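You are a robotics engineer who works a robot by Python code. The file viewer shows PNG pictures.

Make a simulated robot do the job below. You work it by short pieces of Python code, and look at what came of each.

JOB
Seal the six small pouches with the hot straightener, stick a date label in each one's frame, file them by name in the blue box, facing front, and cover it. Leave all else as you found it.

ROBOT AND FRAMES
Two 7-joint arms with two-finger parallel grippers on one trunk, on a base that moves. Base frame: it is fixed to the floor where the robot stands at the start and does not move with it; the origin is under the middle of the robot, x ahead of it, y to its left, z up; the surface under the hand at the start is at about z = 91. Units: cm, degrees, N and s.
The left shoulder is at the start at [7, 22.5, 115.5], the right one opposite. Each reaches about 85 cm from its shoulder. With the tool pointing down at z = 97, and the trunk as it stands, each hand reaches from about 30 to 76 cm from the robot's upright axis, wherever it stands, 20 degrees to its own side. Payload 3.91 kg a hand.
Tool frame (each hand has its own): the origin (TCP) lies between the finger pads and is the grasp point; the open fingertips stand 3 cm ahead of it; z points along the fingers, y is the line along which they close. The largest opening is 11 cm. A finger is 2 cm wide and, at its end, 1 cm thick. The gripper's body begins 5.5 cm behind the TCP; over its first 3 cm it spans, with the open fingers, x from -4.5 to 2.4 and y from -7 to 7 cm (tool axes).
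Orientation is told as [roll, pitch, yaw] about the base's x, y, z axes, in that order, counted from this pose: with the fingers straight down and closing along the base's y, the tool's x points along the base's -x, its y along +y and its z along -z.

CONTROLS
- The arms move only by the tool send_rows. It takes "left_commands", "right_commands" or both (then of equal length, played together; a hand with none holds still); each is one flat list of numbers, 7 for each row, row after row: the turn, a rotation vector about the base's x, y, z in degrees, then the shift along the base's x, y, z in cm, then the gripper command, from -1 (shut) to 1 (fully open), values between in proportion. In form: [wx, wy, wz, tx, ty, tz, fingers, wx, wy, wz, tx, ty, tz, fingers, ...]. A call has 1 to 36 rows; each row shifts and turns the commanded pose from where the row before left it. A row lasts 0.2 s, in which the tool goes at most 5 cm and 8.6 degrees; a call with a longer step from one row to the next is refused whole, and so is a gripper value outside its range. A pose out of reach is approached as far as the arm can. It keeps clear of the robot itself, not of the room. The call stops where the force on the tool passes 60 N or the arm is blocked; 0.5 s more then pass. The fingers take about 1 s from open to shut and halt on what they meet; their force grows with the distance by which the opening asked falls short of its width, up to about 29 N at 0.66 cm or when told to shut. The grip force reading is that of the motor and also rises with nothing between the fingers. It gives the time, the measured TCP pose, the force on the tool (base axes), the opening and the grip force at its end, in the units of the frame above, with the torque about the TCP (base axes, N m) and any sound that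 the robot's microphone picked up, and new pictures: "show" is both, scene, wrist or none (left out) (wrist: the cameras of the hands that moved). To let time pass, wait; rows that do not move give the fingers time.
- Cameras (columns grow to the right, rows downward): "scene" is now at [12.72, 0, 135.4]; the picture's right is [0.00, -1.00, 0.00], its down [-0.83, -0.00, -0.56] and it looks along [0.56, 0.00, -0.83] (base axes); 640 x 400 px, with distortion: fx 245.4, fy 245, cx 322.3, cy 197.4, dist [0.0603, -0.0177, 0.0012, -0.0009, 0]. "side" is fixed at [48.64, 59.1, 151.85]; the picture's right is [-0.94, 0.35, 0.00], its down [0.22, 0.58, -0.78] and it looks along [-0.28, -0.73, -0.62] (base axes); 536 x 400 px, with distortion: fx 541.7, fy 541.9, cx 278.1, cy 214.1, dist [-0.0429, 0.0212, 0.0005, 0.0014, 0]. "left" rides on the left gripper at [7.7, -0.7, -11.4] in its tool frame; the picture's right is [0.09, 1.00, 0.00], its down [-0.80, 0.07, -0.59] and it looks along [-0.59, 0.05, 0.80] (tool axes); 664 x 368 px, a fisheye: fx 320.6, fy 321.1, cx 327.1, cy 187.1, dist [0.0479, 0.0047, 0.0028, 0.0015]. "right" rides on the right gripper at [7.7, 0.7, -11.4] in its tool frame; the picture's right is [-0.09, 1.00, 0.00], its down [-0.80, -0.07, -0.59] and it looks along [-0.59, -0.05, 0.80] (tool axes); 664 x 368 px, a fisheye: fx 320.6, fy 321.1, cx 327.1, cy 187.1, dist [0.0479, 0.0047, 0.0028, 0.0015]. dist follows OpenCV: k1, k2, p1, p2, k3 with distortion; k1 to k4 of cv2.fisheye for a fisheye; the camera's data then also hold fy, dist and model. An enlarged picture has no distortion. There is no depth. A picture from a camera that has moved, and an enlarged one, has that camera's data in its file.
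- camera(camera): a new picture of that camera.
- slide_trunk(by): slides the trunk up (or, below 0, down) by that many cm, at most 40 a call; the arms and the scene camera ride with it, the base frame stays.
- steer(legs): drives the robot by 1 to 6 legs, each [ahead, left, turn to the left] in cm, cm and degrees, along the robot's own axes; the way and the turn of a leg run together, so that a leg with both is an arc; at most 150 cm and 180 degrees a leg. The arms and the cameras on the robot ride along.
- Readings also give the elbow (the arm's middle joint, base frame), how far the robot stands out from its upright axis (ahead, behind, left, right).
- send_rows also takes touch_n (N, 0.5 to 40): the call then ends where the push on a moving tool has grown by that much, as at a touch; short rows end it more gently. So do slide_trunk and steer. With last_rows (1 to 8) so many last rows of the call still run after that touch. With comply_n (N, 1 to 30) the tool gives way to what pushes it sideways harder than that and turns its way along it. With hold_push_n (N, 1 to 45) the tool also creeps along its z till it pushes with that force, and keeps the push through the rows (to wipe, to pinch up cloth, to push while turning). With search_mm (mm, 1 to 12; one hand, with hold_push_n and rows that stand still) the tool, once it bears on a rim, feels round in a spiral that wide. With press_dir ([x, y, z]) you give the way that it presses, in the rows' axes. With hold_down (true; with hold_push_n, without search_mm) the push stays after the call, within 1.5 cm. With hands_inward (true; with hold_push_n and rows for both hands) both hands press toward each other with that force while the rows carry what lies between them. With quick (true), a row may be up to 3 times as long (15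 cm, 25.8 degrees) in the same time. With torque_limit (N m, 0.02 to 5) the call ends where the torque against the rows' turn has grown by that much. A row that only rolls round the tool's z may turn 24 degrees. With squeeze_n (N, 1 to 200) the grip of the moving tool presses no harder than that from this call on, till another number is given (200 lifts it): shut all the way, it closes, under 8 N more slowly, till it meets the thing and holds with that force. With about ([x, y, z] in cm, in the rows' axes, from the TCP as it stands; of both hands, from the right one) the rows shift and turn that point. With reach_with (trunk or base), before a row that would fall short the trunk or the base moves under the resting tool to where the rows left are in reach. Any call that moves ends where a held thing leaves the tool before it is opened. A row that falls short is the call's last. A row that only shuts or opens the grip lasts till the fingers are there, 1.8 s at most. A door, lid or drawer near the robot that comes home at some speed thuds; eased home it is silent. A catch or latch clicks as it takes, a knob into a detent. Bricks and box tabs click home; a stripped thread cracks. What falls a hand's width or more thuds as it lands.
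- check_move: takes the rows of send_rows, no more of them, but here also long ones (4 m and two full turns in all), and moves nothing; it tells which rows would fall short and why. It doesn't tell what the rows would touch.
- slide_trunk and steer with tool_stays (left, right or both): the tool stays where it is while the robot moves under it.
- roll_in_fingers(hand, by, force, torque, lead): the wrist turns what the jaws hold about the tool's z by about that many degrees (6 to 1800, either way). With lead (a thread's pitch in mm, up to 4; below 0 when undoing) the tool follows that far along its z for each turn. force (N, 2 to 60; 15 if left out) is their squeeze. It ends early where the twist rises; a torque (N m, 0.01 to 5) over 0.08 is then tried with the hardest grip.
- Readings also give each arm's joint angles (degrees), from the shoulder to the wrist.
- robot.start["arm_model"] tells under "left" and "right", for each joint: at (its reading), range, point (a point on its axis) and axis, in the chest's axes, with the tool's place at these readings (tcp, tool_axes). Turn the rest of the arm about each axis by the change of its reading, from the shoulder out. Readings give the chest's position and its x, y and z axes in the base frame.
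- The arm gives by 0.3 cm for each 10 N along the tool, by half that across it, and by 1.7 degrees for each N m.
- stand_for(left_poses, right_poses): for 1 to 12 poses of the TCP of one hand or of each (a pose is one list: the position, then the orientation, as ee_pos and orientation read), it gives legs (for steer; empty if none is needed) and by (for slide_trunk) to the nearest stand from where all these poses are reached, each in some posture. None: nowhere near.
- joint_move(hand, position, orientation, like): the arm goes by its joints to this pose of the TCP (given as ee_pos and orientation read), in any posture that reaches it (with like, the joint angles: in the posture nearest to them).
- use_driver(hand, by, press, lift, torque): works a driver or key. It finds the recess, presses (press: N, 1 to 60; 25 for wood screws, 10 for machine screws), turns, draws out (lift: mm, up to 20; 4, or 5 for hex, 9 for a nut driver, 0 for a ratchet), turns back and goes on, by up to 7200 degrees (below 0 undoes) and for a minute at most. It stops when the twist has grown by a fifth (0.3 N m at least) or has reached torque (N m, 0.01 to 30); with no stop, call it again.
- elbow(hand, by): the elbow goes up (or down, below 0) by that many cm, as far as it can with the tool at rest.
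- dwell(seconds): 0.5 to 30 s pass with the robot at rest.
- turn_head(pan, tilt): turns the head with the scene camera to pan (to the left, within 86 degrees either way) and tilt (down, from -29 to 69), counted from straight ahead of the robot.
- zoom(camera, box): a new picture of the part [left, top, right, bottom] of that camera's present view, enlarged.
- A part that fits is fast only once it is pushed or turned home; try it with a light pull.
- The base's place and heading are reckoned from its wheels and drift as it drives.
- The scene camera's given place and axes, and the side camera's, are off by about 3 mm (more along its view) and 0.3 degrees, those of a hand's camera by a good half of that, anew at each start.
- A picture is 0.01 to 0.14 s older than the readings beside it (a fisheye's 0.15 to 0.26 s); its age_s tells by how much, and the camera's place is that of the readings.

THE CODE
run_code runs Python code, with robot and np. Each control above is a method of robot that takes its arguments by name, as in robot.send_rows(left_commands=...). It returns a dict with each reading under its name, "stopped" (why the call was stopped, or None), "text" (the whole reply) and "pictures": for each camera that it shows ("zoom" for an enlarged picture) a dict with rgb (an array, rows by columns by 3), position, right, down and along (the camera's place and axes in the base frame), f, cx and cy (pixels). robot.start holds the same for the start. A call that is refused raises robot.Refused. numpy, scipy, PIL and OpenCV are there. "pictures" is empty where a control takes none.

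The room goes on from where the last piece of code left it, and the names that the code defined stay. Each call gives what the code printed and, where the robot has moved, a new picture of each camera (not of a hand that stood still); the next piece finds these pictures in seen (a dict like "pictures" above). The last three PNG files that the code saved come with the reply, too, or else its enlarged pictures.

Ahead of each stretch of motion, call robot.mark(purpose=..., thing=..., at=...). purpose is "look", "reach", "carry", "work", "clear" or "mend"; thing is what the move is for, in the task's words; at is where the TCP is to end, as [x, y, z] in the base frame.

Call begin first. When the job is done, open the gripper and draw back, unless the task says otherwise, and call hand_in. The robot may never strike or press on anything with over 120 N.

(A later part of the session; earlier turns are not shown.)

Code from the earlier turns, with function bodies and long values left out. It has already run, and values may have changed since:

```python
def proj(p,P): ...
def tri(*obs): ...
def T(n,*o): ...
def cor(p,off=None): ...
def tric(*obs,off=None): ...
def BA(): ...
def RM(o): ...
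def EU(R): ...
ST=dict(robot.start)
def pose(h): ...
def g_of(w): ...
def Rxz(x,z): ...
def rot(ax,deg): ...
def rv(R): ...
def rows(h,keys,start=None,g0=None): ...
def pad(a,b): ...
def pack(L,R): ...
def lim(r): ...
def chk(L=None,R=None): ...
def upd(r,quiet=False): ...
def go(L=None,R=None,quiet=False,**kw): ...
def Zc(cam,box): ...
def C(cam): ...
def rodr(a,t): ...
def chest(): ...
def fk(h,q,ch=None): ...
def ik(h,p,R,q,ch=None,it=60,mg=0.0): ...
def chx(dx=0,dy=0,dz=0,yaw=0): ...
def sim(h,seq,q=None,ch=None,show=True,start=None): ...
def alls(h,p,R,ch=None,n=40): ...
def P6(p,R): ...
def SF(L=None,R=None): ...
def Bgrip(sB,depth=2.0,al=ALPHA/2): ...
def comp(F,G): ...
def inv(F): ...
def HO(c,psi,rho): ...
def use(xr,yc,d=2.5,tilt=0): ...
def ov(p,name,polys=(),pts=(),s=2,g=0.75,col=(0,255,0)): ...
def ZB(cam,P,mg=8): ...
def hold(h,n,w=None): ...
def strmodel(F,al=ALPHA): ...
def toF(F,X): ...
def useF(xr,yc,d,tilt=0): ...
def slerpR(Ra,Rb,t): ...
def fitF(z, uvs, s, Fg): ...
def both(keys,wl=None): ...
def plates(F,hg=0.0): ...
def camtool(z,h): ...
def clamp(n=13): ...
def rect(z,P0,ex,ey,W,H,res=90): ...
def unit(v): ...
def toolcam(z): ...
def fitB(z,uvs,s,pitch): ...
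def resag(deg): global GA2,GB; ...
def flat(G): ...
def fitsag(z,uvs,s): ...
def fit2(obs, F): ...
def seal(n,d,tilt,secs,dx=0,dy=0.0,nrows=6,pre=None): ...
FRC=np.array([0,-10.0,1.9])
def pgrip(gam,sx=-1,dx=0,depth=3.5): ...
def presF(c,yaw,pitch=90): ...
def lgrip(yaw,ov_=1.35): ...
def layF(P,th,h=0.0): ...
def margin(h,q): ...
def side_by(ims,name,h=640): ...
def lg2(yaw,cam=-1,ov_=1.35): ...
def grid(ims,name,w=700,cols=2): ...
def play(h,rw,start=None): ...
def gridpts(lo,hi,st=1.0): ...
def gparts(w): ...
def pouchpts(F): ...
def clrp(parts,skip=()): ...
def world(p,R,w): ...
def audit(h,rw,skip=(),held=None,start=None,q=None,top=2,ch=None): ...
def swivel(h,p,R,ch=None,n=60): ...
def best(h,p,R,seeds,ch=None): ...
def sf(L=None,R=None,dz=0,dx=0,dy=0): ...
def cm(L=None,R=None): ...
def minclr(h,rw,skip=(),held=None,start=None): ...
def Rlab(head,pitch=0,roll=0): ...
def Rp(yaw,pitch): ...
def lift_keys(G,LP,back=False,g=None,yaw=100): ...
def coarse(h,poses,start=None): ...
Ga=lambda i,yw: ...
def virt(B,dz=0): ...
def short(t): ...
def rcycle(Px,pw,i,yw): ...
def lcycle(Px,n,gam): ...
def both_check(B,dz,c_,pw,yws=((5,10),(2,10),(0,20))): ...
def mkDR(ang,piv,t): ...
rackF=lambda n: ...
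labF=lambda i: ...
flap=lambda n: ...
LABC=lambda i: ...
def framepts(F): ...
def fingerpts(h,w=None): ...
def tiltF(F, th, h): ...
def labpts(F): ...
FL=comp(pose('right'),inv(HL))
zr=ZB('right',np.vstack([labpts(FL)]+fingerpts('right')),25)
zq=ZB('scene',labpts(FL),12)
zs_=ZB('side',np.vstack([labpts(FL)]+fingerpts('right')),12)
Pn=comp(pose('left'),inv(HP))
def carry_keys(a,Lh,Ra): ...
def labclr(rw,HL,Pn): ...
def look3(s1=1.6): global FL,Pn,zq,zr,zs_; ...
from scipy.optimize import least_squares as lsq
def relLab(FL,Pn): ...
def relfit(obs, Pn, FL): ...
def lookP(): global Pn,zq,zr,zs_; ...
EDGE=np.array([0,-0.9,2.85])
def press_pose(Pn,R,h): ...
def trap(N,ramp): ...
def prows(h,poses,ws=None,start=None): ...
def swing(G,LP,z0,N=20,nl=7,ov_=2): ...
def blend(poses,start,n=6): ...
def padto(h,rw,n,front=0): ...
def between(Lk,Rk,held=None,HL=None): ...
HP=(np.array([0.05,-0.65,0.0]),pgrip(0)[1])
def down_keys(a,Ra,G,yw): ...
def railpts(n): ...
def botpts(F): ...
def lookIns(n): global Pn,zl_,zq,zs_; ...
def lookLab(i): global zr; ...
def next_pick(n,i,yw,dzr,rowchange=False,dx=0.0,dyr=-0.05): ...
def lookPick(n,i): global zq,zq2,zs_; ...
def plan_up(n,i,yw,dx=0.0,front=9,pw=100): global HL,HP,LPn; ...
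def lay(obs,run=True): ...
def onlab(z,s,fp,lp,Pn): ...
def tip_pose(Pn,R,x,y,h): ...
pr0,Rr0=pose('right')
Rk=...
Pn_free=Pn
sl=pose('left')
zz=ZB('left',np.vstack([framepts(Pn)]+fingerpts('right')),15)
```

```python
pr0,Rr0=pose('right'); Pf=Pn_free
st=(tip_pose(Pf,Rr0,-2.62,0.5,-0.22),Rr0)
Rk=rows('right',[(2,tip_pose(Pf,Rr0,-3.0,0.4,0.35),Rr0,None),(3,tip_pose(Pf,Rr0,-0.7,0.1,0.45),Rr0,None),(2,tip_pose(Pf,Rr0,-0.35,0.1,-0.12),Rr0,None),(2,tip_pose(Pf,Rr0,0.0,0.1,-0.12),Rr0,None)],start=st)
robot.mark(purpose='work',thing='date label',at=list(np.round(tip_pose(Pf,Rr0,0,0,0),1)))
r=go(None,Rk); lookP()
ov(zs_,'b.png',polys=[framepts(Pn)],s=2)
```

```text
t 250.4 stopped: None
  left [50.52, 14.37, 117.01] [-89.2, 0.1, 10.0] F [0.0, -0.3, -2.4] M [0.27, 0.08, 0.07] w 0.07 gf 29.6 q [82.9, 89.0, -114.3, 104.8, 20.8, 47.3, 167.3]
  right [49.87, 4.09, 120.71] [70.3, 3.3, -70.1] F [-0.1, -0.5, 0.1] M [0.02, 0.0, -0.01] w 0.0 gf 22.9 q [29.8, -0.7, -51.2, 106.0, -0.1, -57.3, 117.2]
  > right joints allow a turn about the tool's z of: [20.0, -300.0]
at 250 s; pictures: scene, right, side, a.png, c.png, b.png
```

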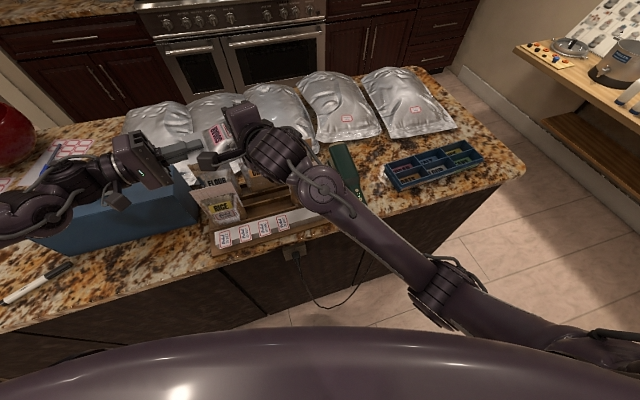

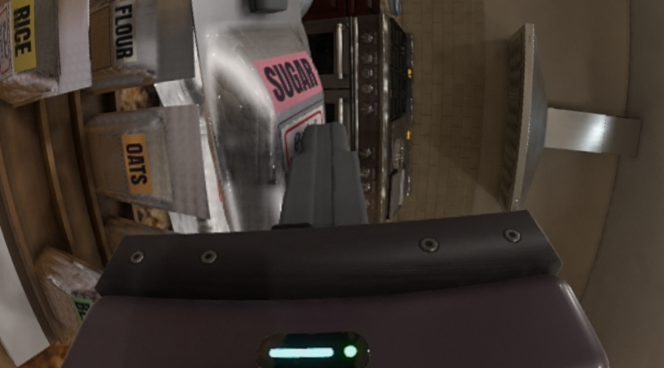

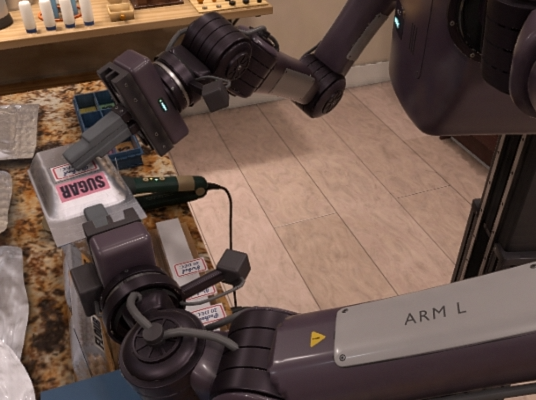

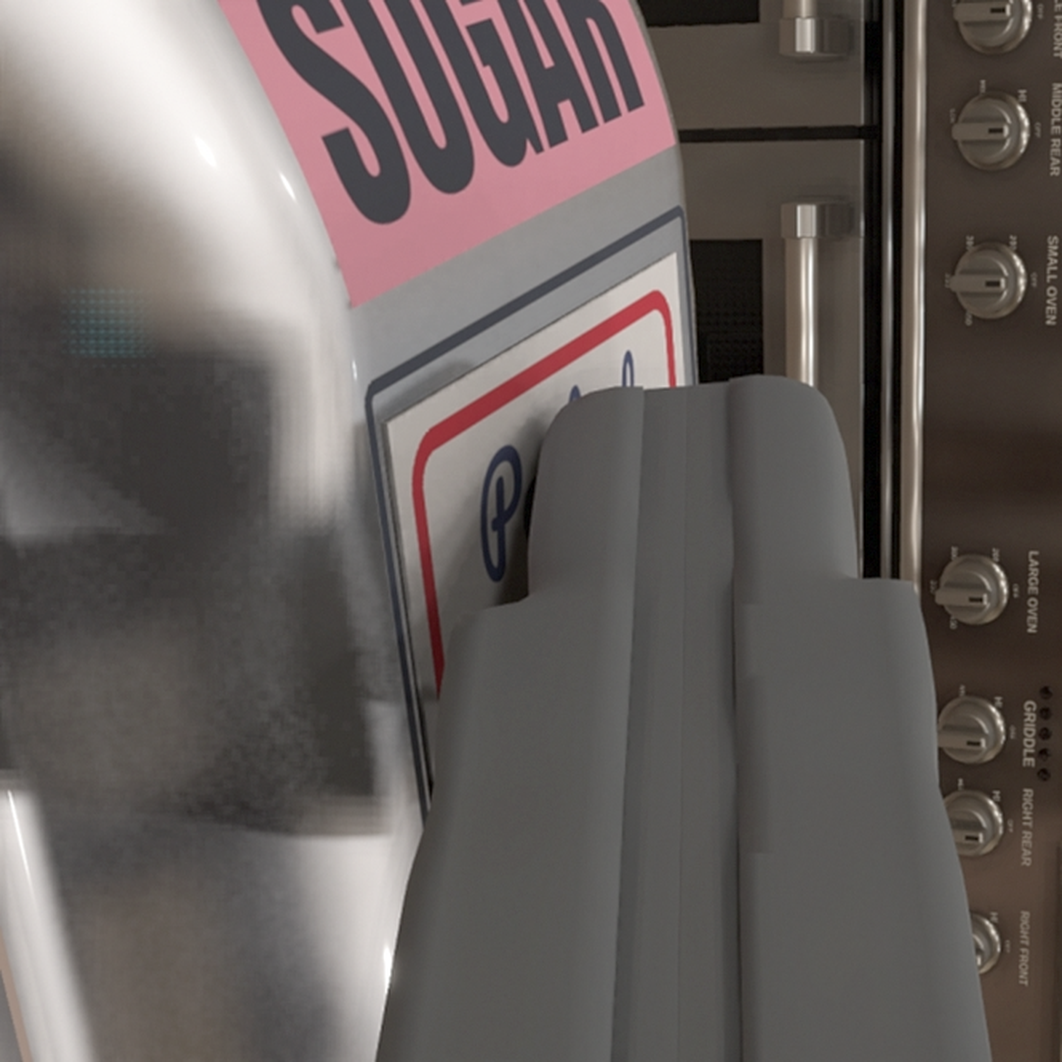

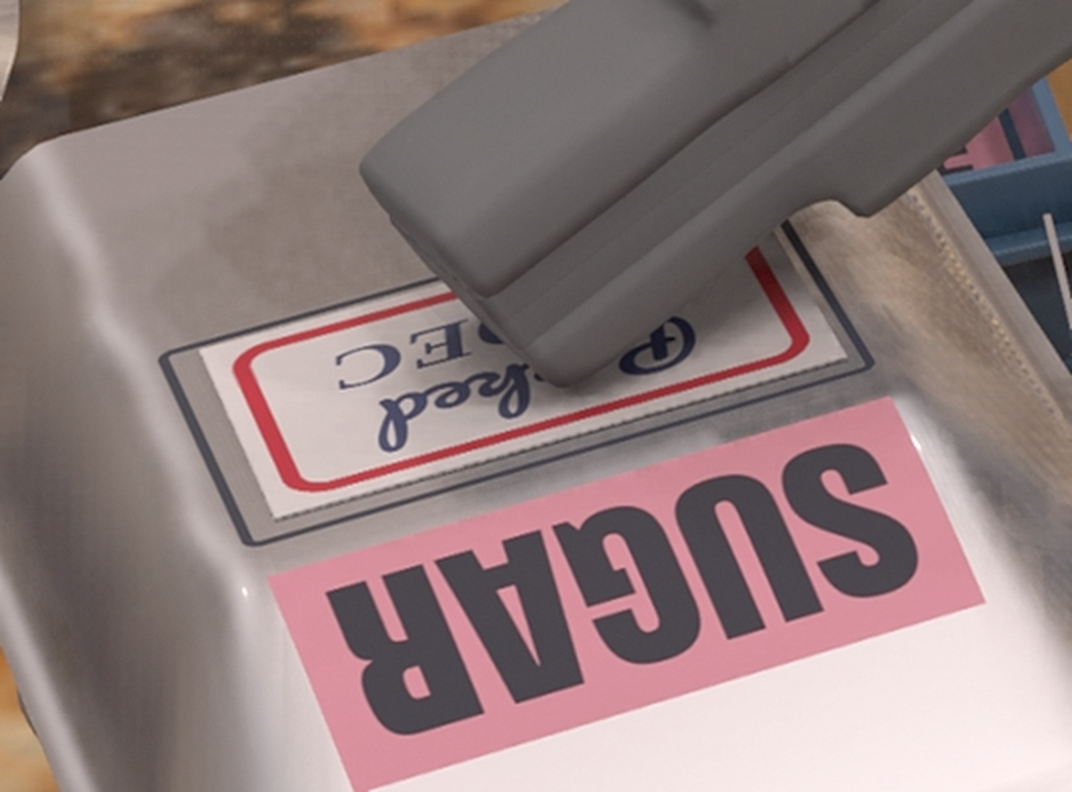

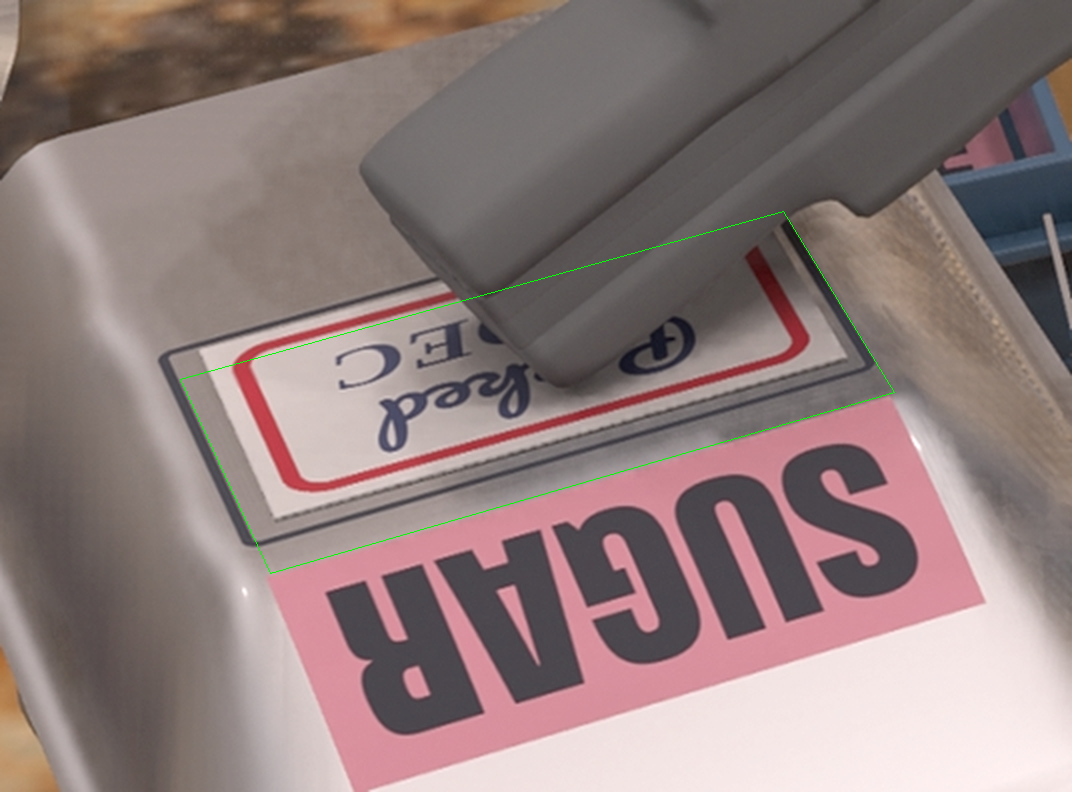

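```python
def plan_down(n,inext,yw,Pf,sl,x=0.0,y=0.1,start=None,light=None):
    pr0,Rr0=pose('right') if start is None else start
    Gs=comp(rackF(n),HP)
    Lk=prows('left',blend(swing(Gs,sl,Gs[0][2]+3.3)[::-1],sl),start=sl)
    pp=tip_pose(Pf,Rr0,x,y,-0.77); a=tip_pose(Pf,Rr0,x,y,-0.3)
    K=[(3,pp,Rr0,None),(3,pp,Rr0,None)]
    if inext is not None:
        Gn=Ga(inext,yw); Gn=(Gn[0]+[0,0,-0.03],Gn[1]); K+=down_keys(a,Rr0,Gn,yw)
    Rk=rows('right',K,start=(pr0,Rr0))
    Lk=padto('left',Lk,0,front=11); Rk=padto('right',Rk,len(Lk))
    b=between(Lk,Rk,HP); cl=minclr('left',Lk,skip=[n,n+'f','rails'],held=HP); cr=minclr('right',Rk,skip=[n,n+'f']+['lab%d'%k for k in range((inext if inext is not None else -1)+1,6)]); t=cm(Lk,Rk)
    print(lim(Lk),lim(Rk)); print(b); print(cl[:2],cr[:2],short(t))
    return Lk,Rk,Gs,(t.startswith('every') and min(b[8:])>1.0 and cl[0][0]>0.9 and cr[0][0]>1.0)
Lk,Rk,Gs,ok=plan_down('SUGAR',3,10,Pn_free,sl,start=(tip_pose(Pn_free,Rr0,0.0,0.1,-0.12),Rr0))
if ok:
    robot.mark(purpose='carry',thing='SUGAR pouch',at=list(np.round(Gs[0],1)))
    r=go(Lk,Rk); lookIns('SUGAR'); zr=ZB('right',np.vstack([LABC(3)]+fingerpts('right')),25); ov(zr,'c.png',polys=[LABC(3)[[0,1,2,3,0]]]+fingerpts('right'),s=1.2)
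```

```text
(36, np.float64(7.7), np.float64(2.9)) (36, np.float64(2.4), np.float64(3.2))
[0.1, 0.1, 0.2, 0.2, 0.2, 0.2, 0.4, 1.4, 1.3, 1.3, 1.3, 2.9, 4.1, 4.4, 4.3, 4.3, 4.9, 5.2, 5.9, 7.2, 9.0, 10.8, 12.5, 13.8, 14.7, 15.0, 15.4, 15.8, 15.9, 15.3, 13.7, 11.8, 10.3, 9.6, 9.6, 9.6]
[(1.6, 'held', 'RICE', 32), (1.6, 'held', 'RICE', 33)] [(1.8, 'fing', 'lab3', 23), (2.0, 'fing', 'lab3', 24)] OK
t 258.1 stopped: None
  left [46.73, 2.34, 110.93] [-0.1, 0.3, -89.6] F [-0.6, 0.3, -1.5] M [0.0, 0.0, 0.03] w 0.07 gf 29.2 q [121.1, 29.3, -127.1, 100.4, -65.1, 22.6, 85.7]
  right [32.69, -1.35, 95.26] [90.0, 0.1, -80.1] F [0.2, 0.1, -0.4] M [0.02, 0.01, 0.0] w 1.98 gf 0.2 q [18.4, 19.4, -101.3, 90.0, 68.9, -6.0, 115.7]
  > left joints allow a turn about the tool's z of: [260.0, -90.0]
  > right joints allow a turn about the tool's z of: [100.0, -290.0]
bottom in slot frame [-0.04  3.26  0.41] [-0.1  0.1 -0.3]
at 258 s; pictures: scene, right, left, side, a.png, b.png, c.png
```

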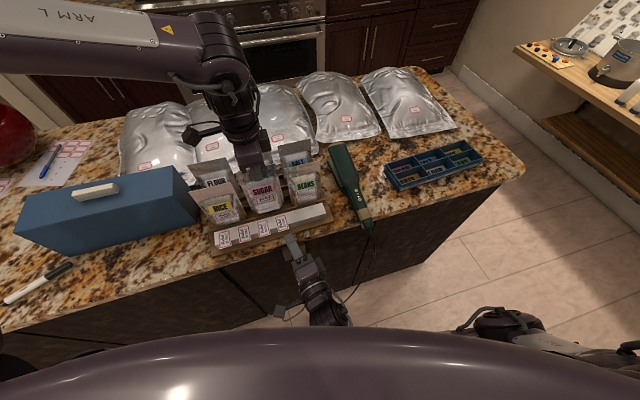

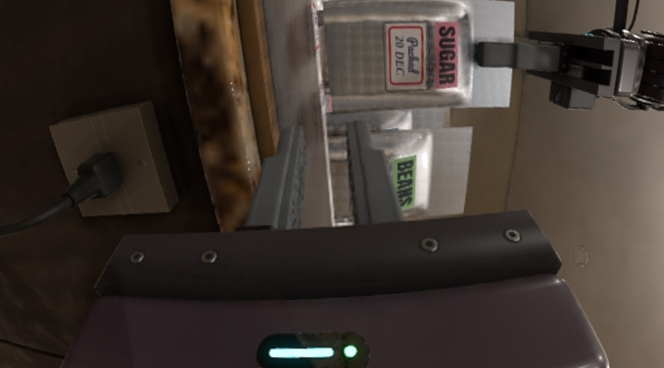

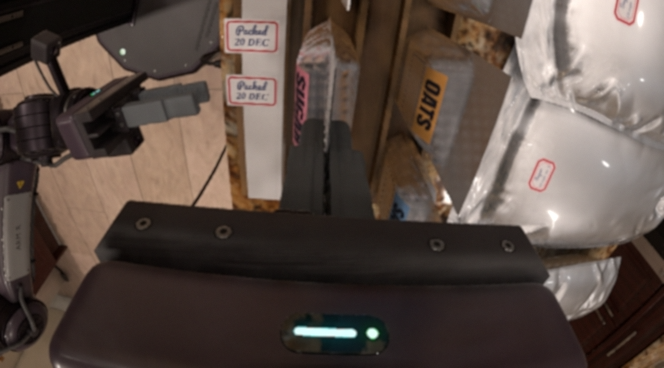

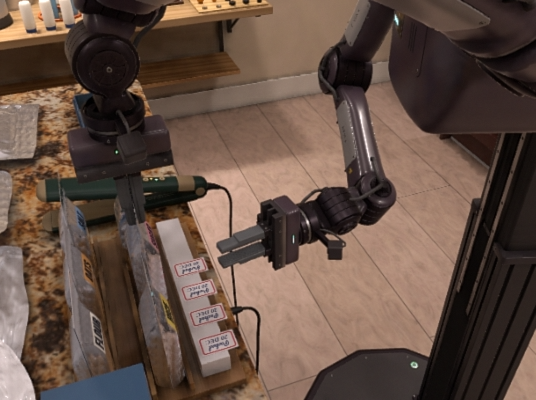

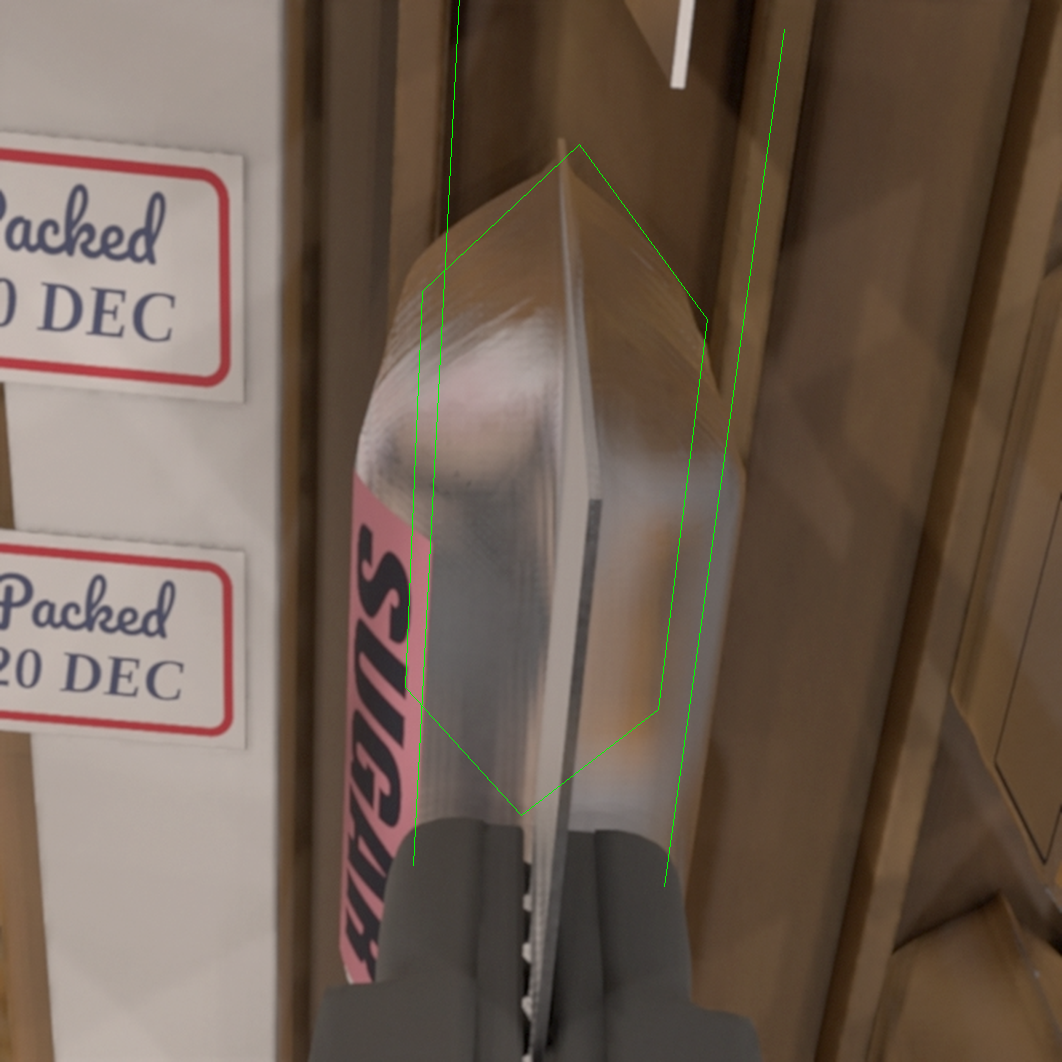

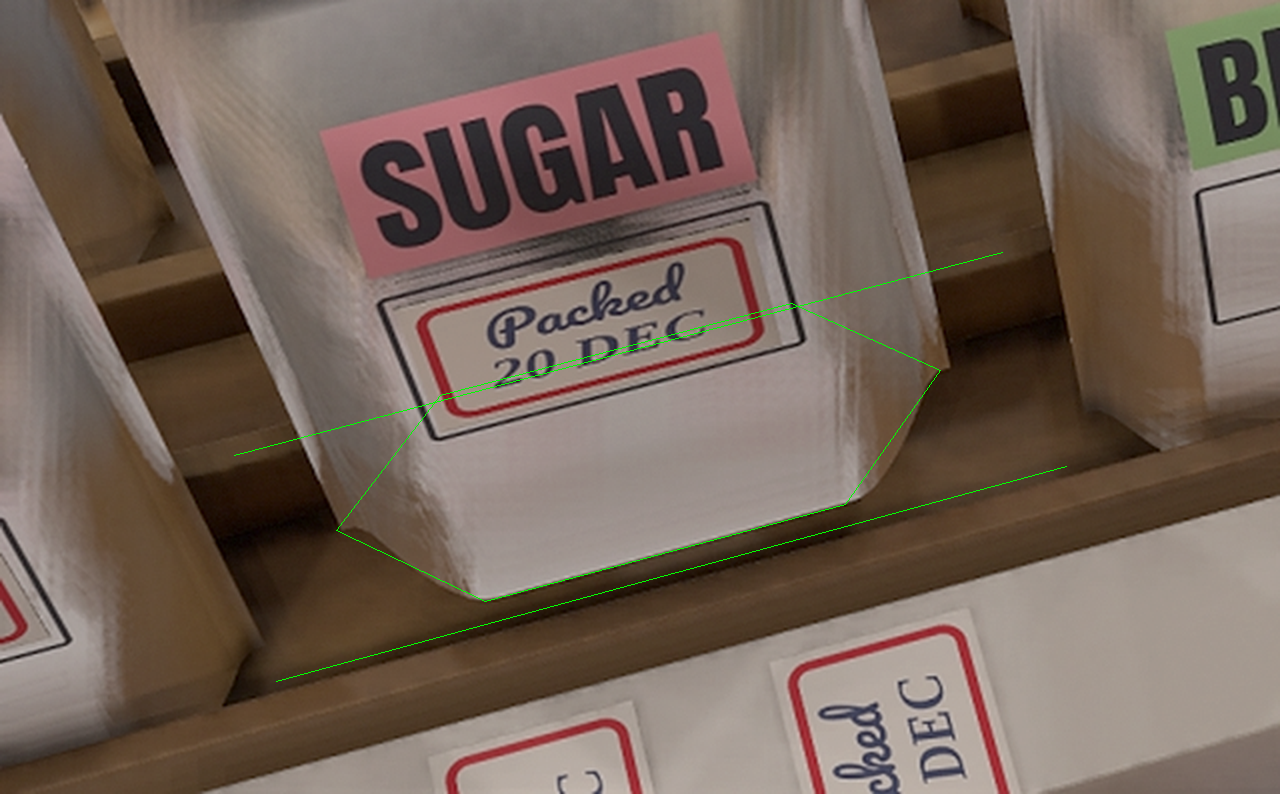

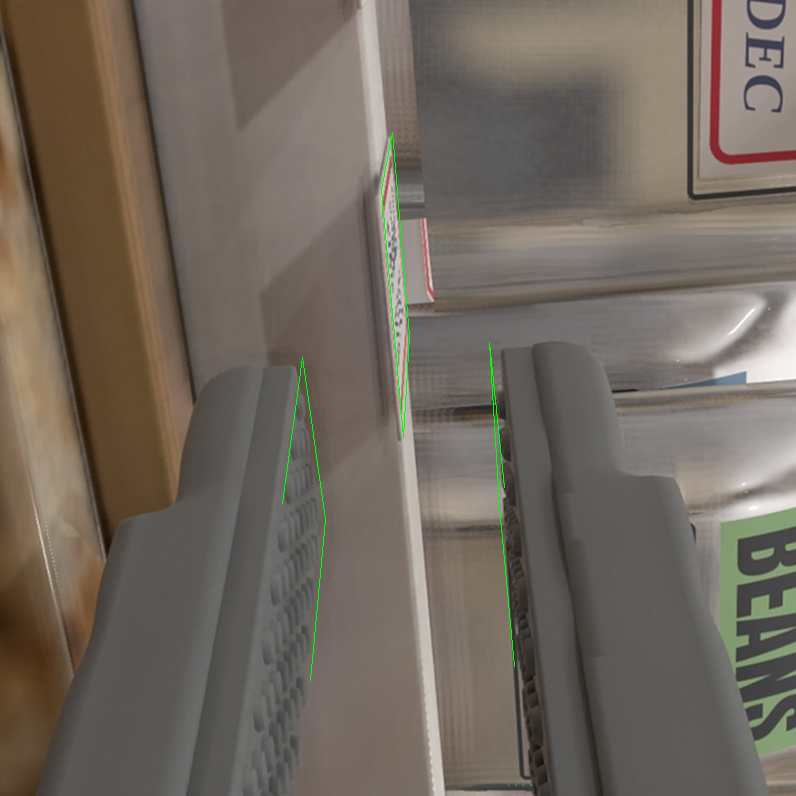

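```python
def insert(dx,zt=None):
    pl,Rl=pose('left'); tg=np.array([pl[0]+dx,pl[1],pl[2]-3.3 if zt is None else zt])
    Lk=rows('left',[(2,[tg[0],tg[1],pl[2]-0.6],Rl,None),(4,tg,Rl,None)])
    r=go(Lk,None,touch_n=4); return r['stopped'] is None or ST['left_ee_pos'][2]<108.0
if insert(0.37):
    Lk,Rk,G=next_pick('BEANS',3,10,-0.1,dx=0.0,dyr=0.0)
    t=cm(Lk,Rk); print(short(t),between(Lk,Rk))
    if t.startswith('every'):
        robot.mark(purpose='reach',thing='BEANS pouch',at=list(np.round(G[0],1)))
        r=go(Lk,Rk); lookPick('BEANS',3)
```

```text
t 259.7 stopped: stopped in row 5 (left hand): the force on the tool changed by as much as was asked; the commanded pose now lies on the row's line, as far along as the tool got
  left [47.37, 2.36, 109.71] [0.0, 0.2, -89.6] F [1.1, -0.5, 0.2] M [0.01, -0.06, 0.02] w 0.07 gf 29.2 q [119.0, 28.8, -127.6, 98.5, -64.0, 21.4, 84.8]
  right [32.71, -1.37, 95.25] [90.0, 0.1, -80.1] F [-0.3, 0.4, 0.1] M [0.0, 0.01, 0.02] w 1.98 gf 0.0 q [18.4, 19.4, -101.3, 90.0, 68.8, -6.0, 115.7]
  > left joints allow a turn about the tool's z of: [260.0, -90.0]
  > stopped in row 5 (left hand): the force on the tool changed by as much as was asked; the commanded pose now lies on the row's line, as far along as the tool got
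at 260 s; pictures: scene, left, side
```

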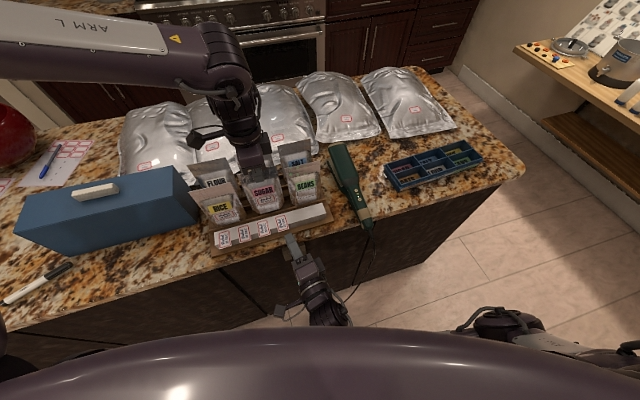

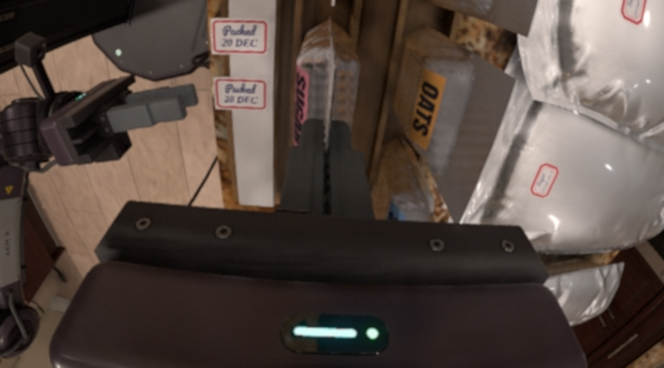

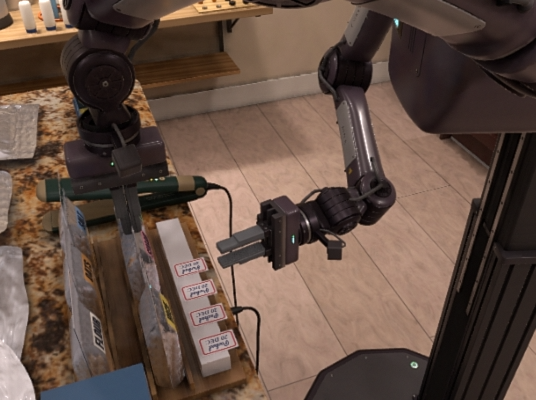

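```python
lookIns('SUGAR')
zl2=ZB('left',botpts(Pn)[[0,5,4]],12); ov(zl2,'c.png',s=1.6)
```

```text
bottom in slot frame [-0.03  2.04 -0.26] [-0.   0.1 -0.2]
at 260 s; pictures: a.png, b.png, c.png
```

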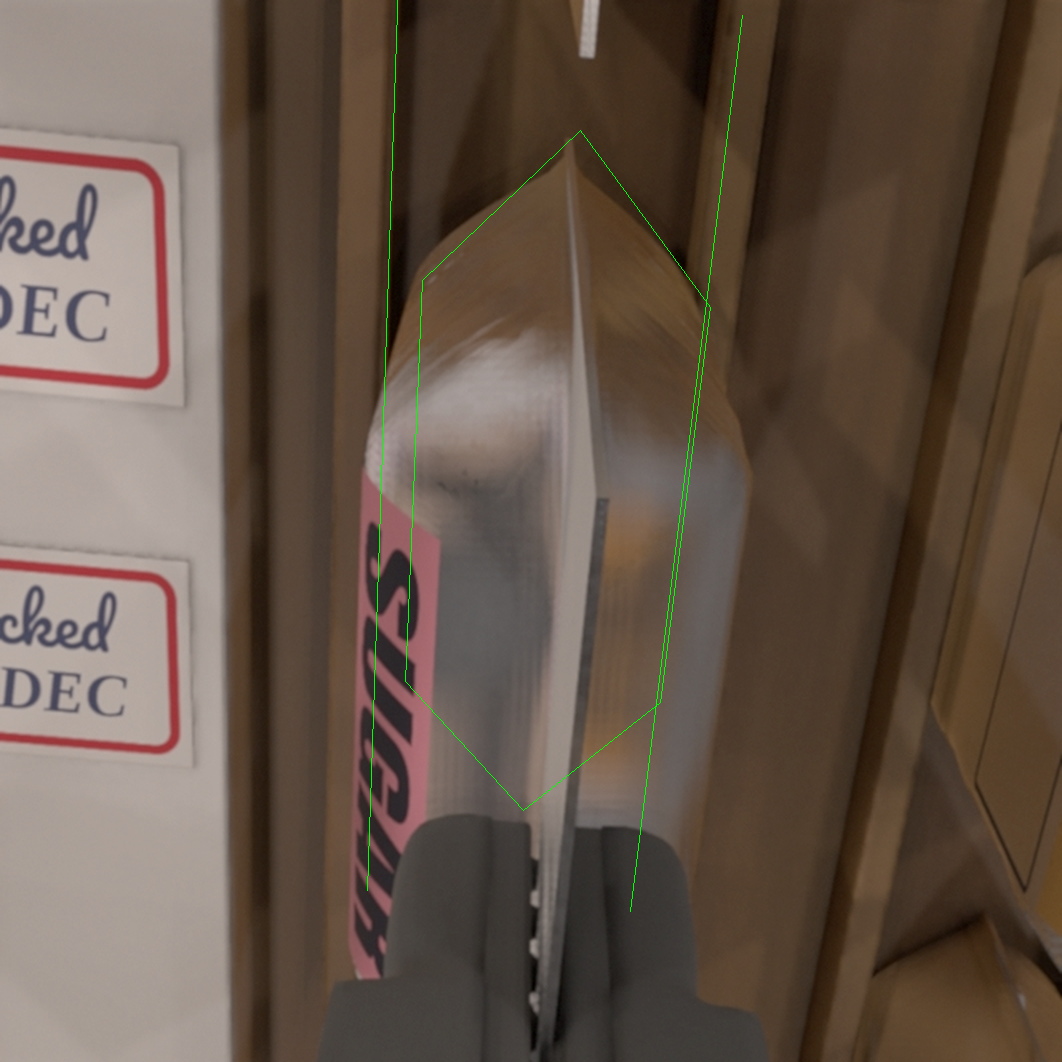

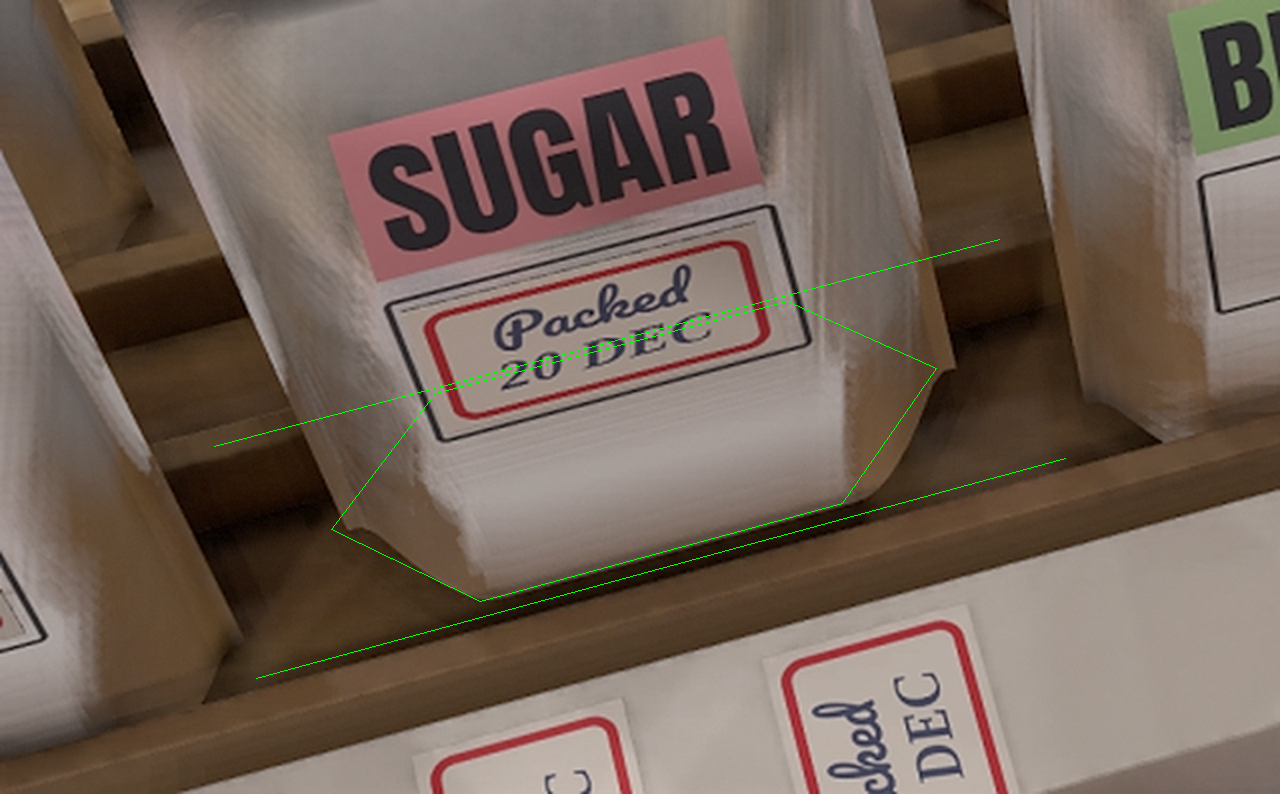

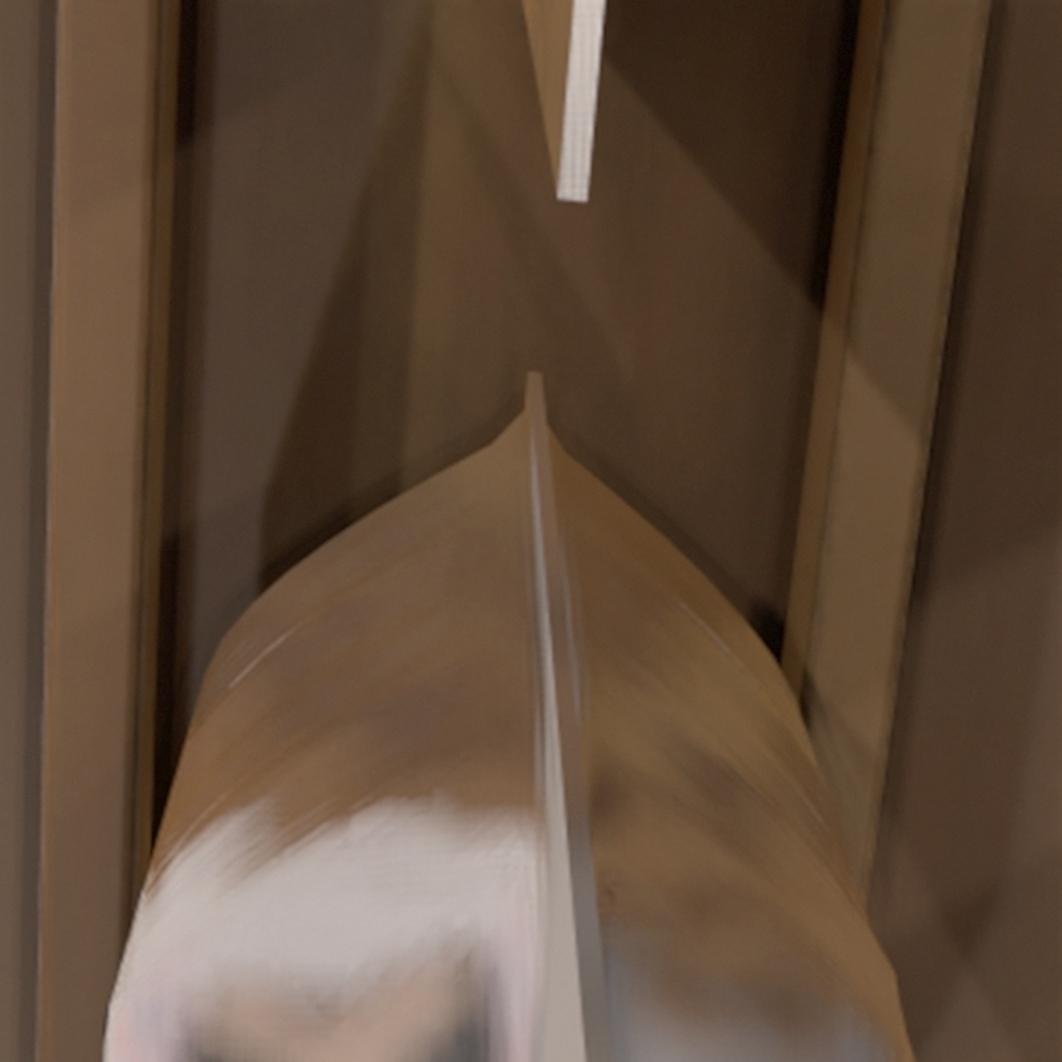

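```python
go0=go; CMD={'left':pose('left'),'right':pose('right')}; LOG=[]
def go(L=None,R=None,quiet=False,**kw):
    r=go0(L,R,quiet,**kw)
    for h,rw in (('left',L),('right',R)):
        if rw is None: continue
        if r['stopped'] is None:
            CMD[h]=play(h,rw,CMD[h])[-1]; e=pose(h)[0]-CMD[h][0]; LOG.append((h,e)); print('   ',h,'meas-cmd',e,np.round(rv(pose(h)[1]@CMD[h][1].T),1))
        else: CMD[h]=pose(h)
    return r
pl,Rl=pose('left')
Lk=rows('left',[(2,pl+[-0.25,0,0.15],Rl,None),(4,[pl[0]-0.25,pl[1],107.63],Rl,None)])
robot.mark(purpose='mend',thing='SUGAR pouch',at=[47.1,2.4,107.6])
r=go(Lk,None,touch_n=4)
if ST['left_ee_pos'][2]<108.0:
    Lk,Rk,G=next_pick('BEANS',3,10,-0.1,dx=0.0,dyr=0.0)
    t=cm(Lk,Rk); print(short(t),between(Lk,Rk))
    if t.startswith('every'):
        robot.mark(purpose='reach',thing='BEANS pouch',at=list(np.round(G[0],1)))
        r=go(Lk,Rk); lookPick('BEANS',3)
else: lookIns('SUGAR')
```

```text
t 261.1 stopped: stopped in row 4 (left hand): the force on the tool changed by as much as was asked; the commanded pose now lies on the row's line, as far along as the tool got
  left [46.88, 2.33, 109.49] [-0.2, 0.3, -89.6] F [0.1, 0.7, -0.1] M [0.04, -0.02, 0.0] w 0.07 gf 28.7 q [118.9, 29.0, -127.1, 99.3, -64.3, 21.2, 85.3]
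  right [32.72, -1.34, 95.25] [90.0, 0.1, -80.1] F [-0.1, 0.4, 0.2] M [0.04, 0.0, 0.02] w 1.98 gf 0.0 q [18.4, 19.4, -101.3, 90.0, 68.8, -6.0, 115.7]
  > left joints allow a turn about the tool's z of: [260.0, -90.0]
  > stopped in row 4 (left hand): the force on the tool changed by as much as was asked; the commanded pose now lies on the row's line, as far along as the tool got
bottom in slot frame [-0.03  1.82  0.28] [-0.2  0.1 -0.3]
at 261 s; pictures: scene, left, side, a.png, b.png, c.png
```

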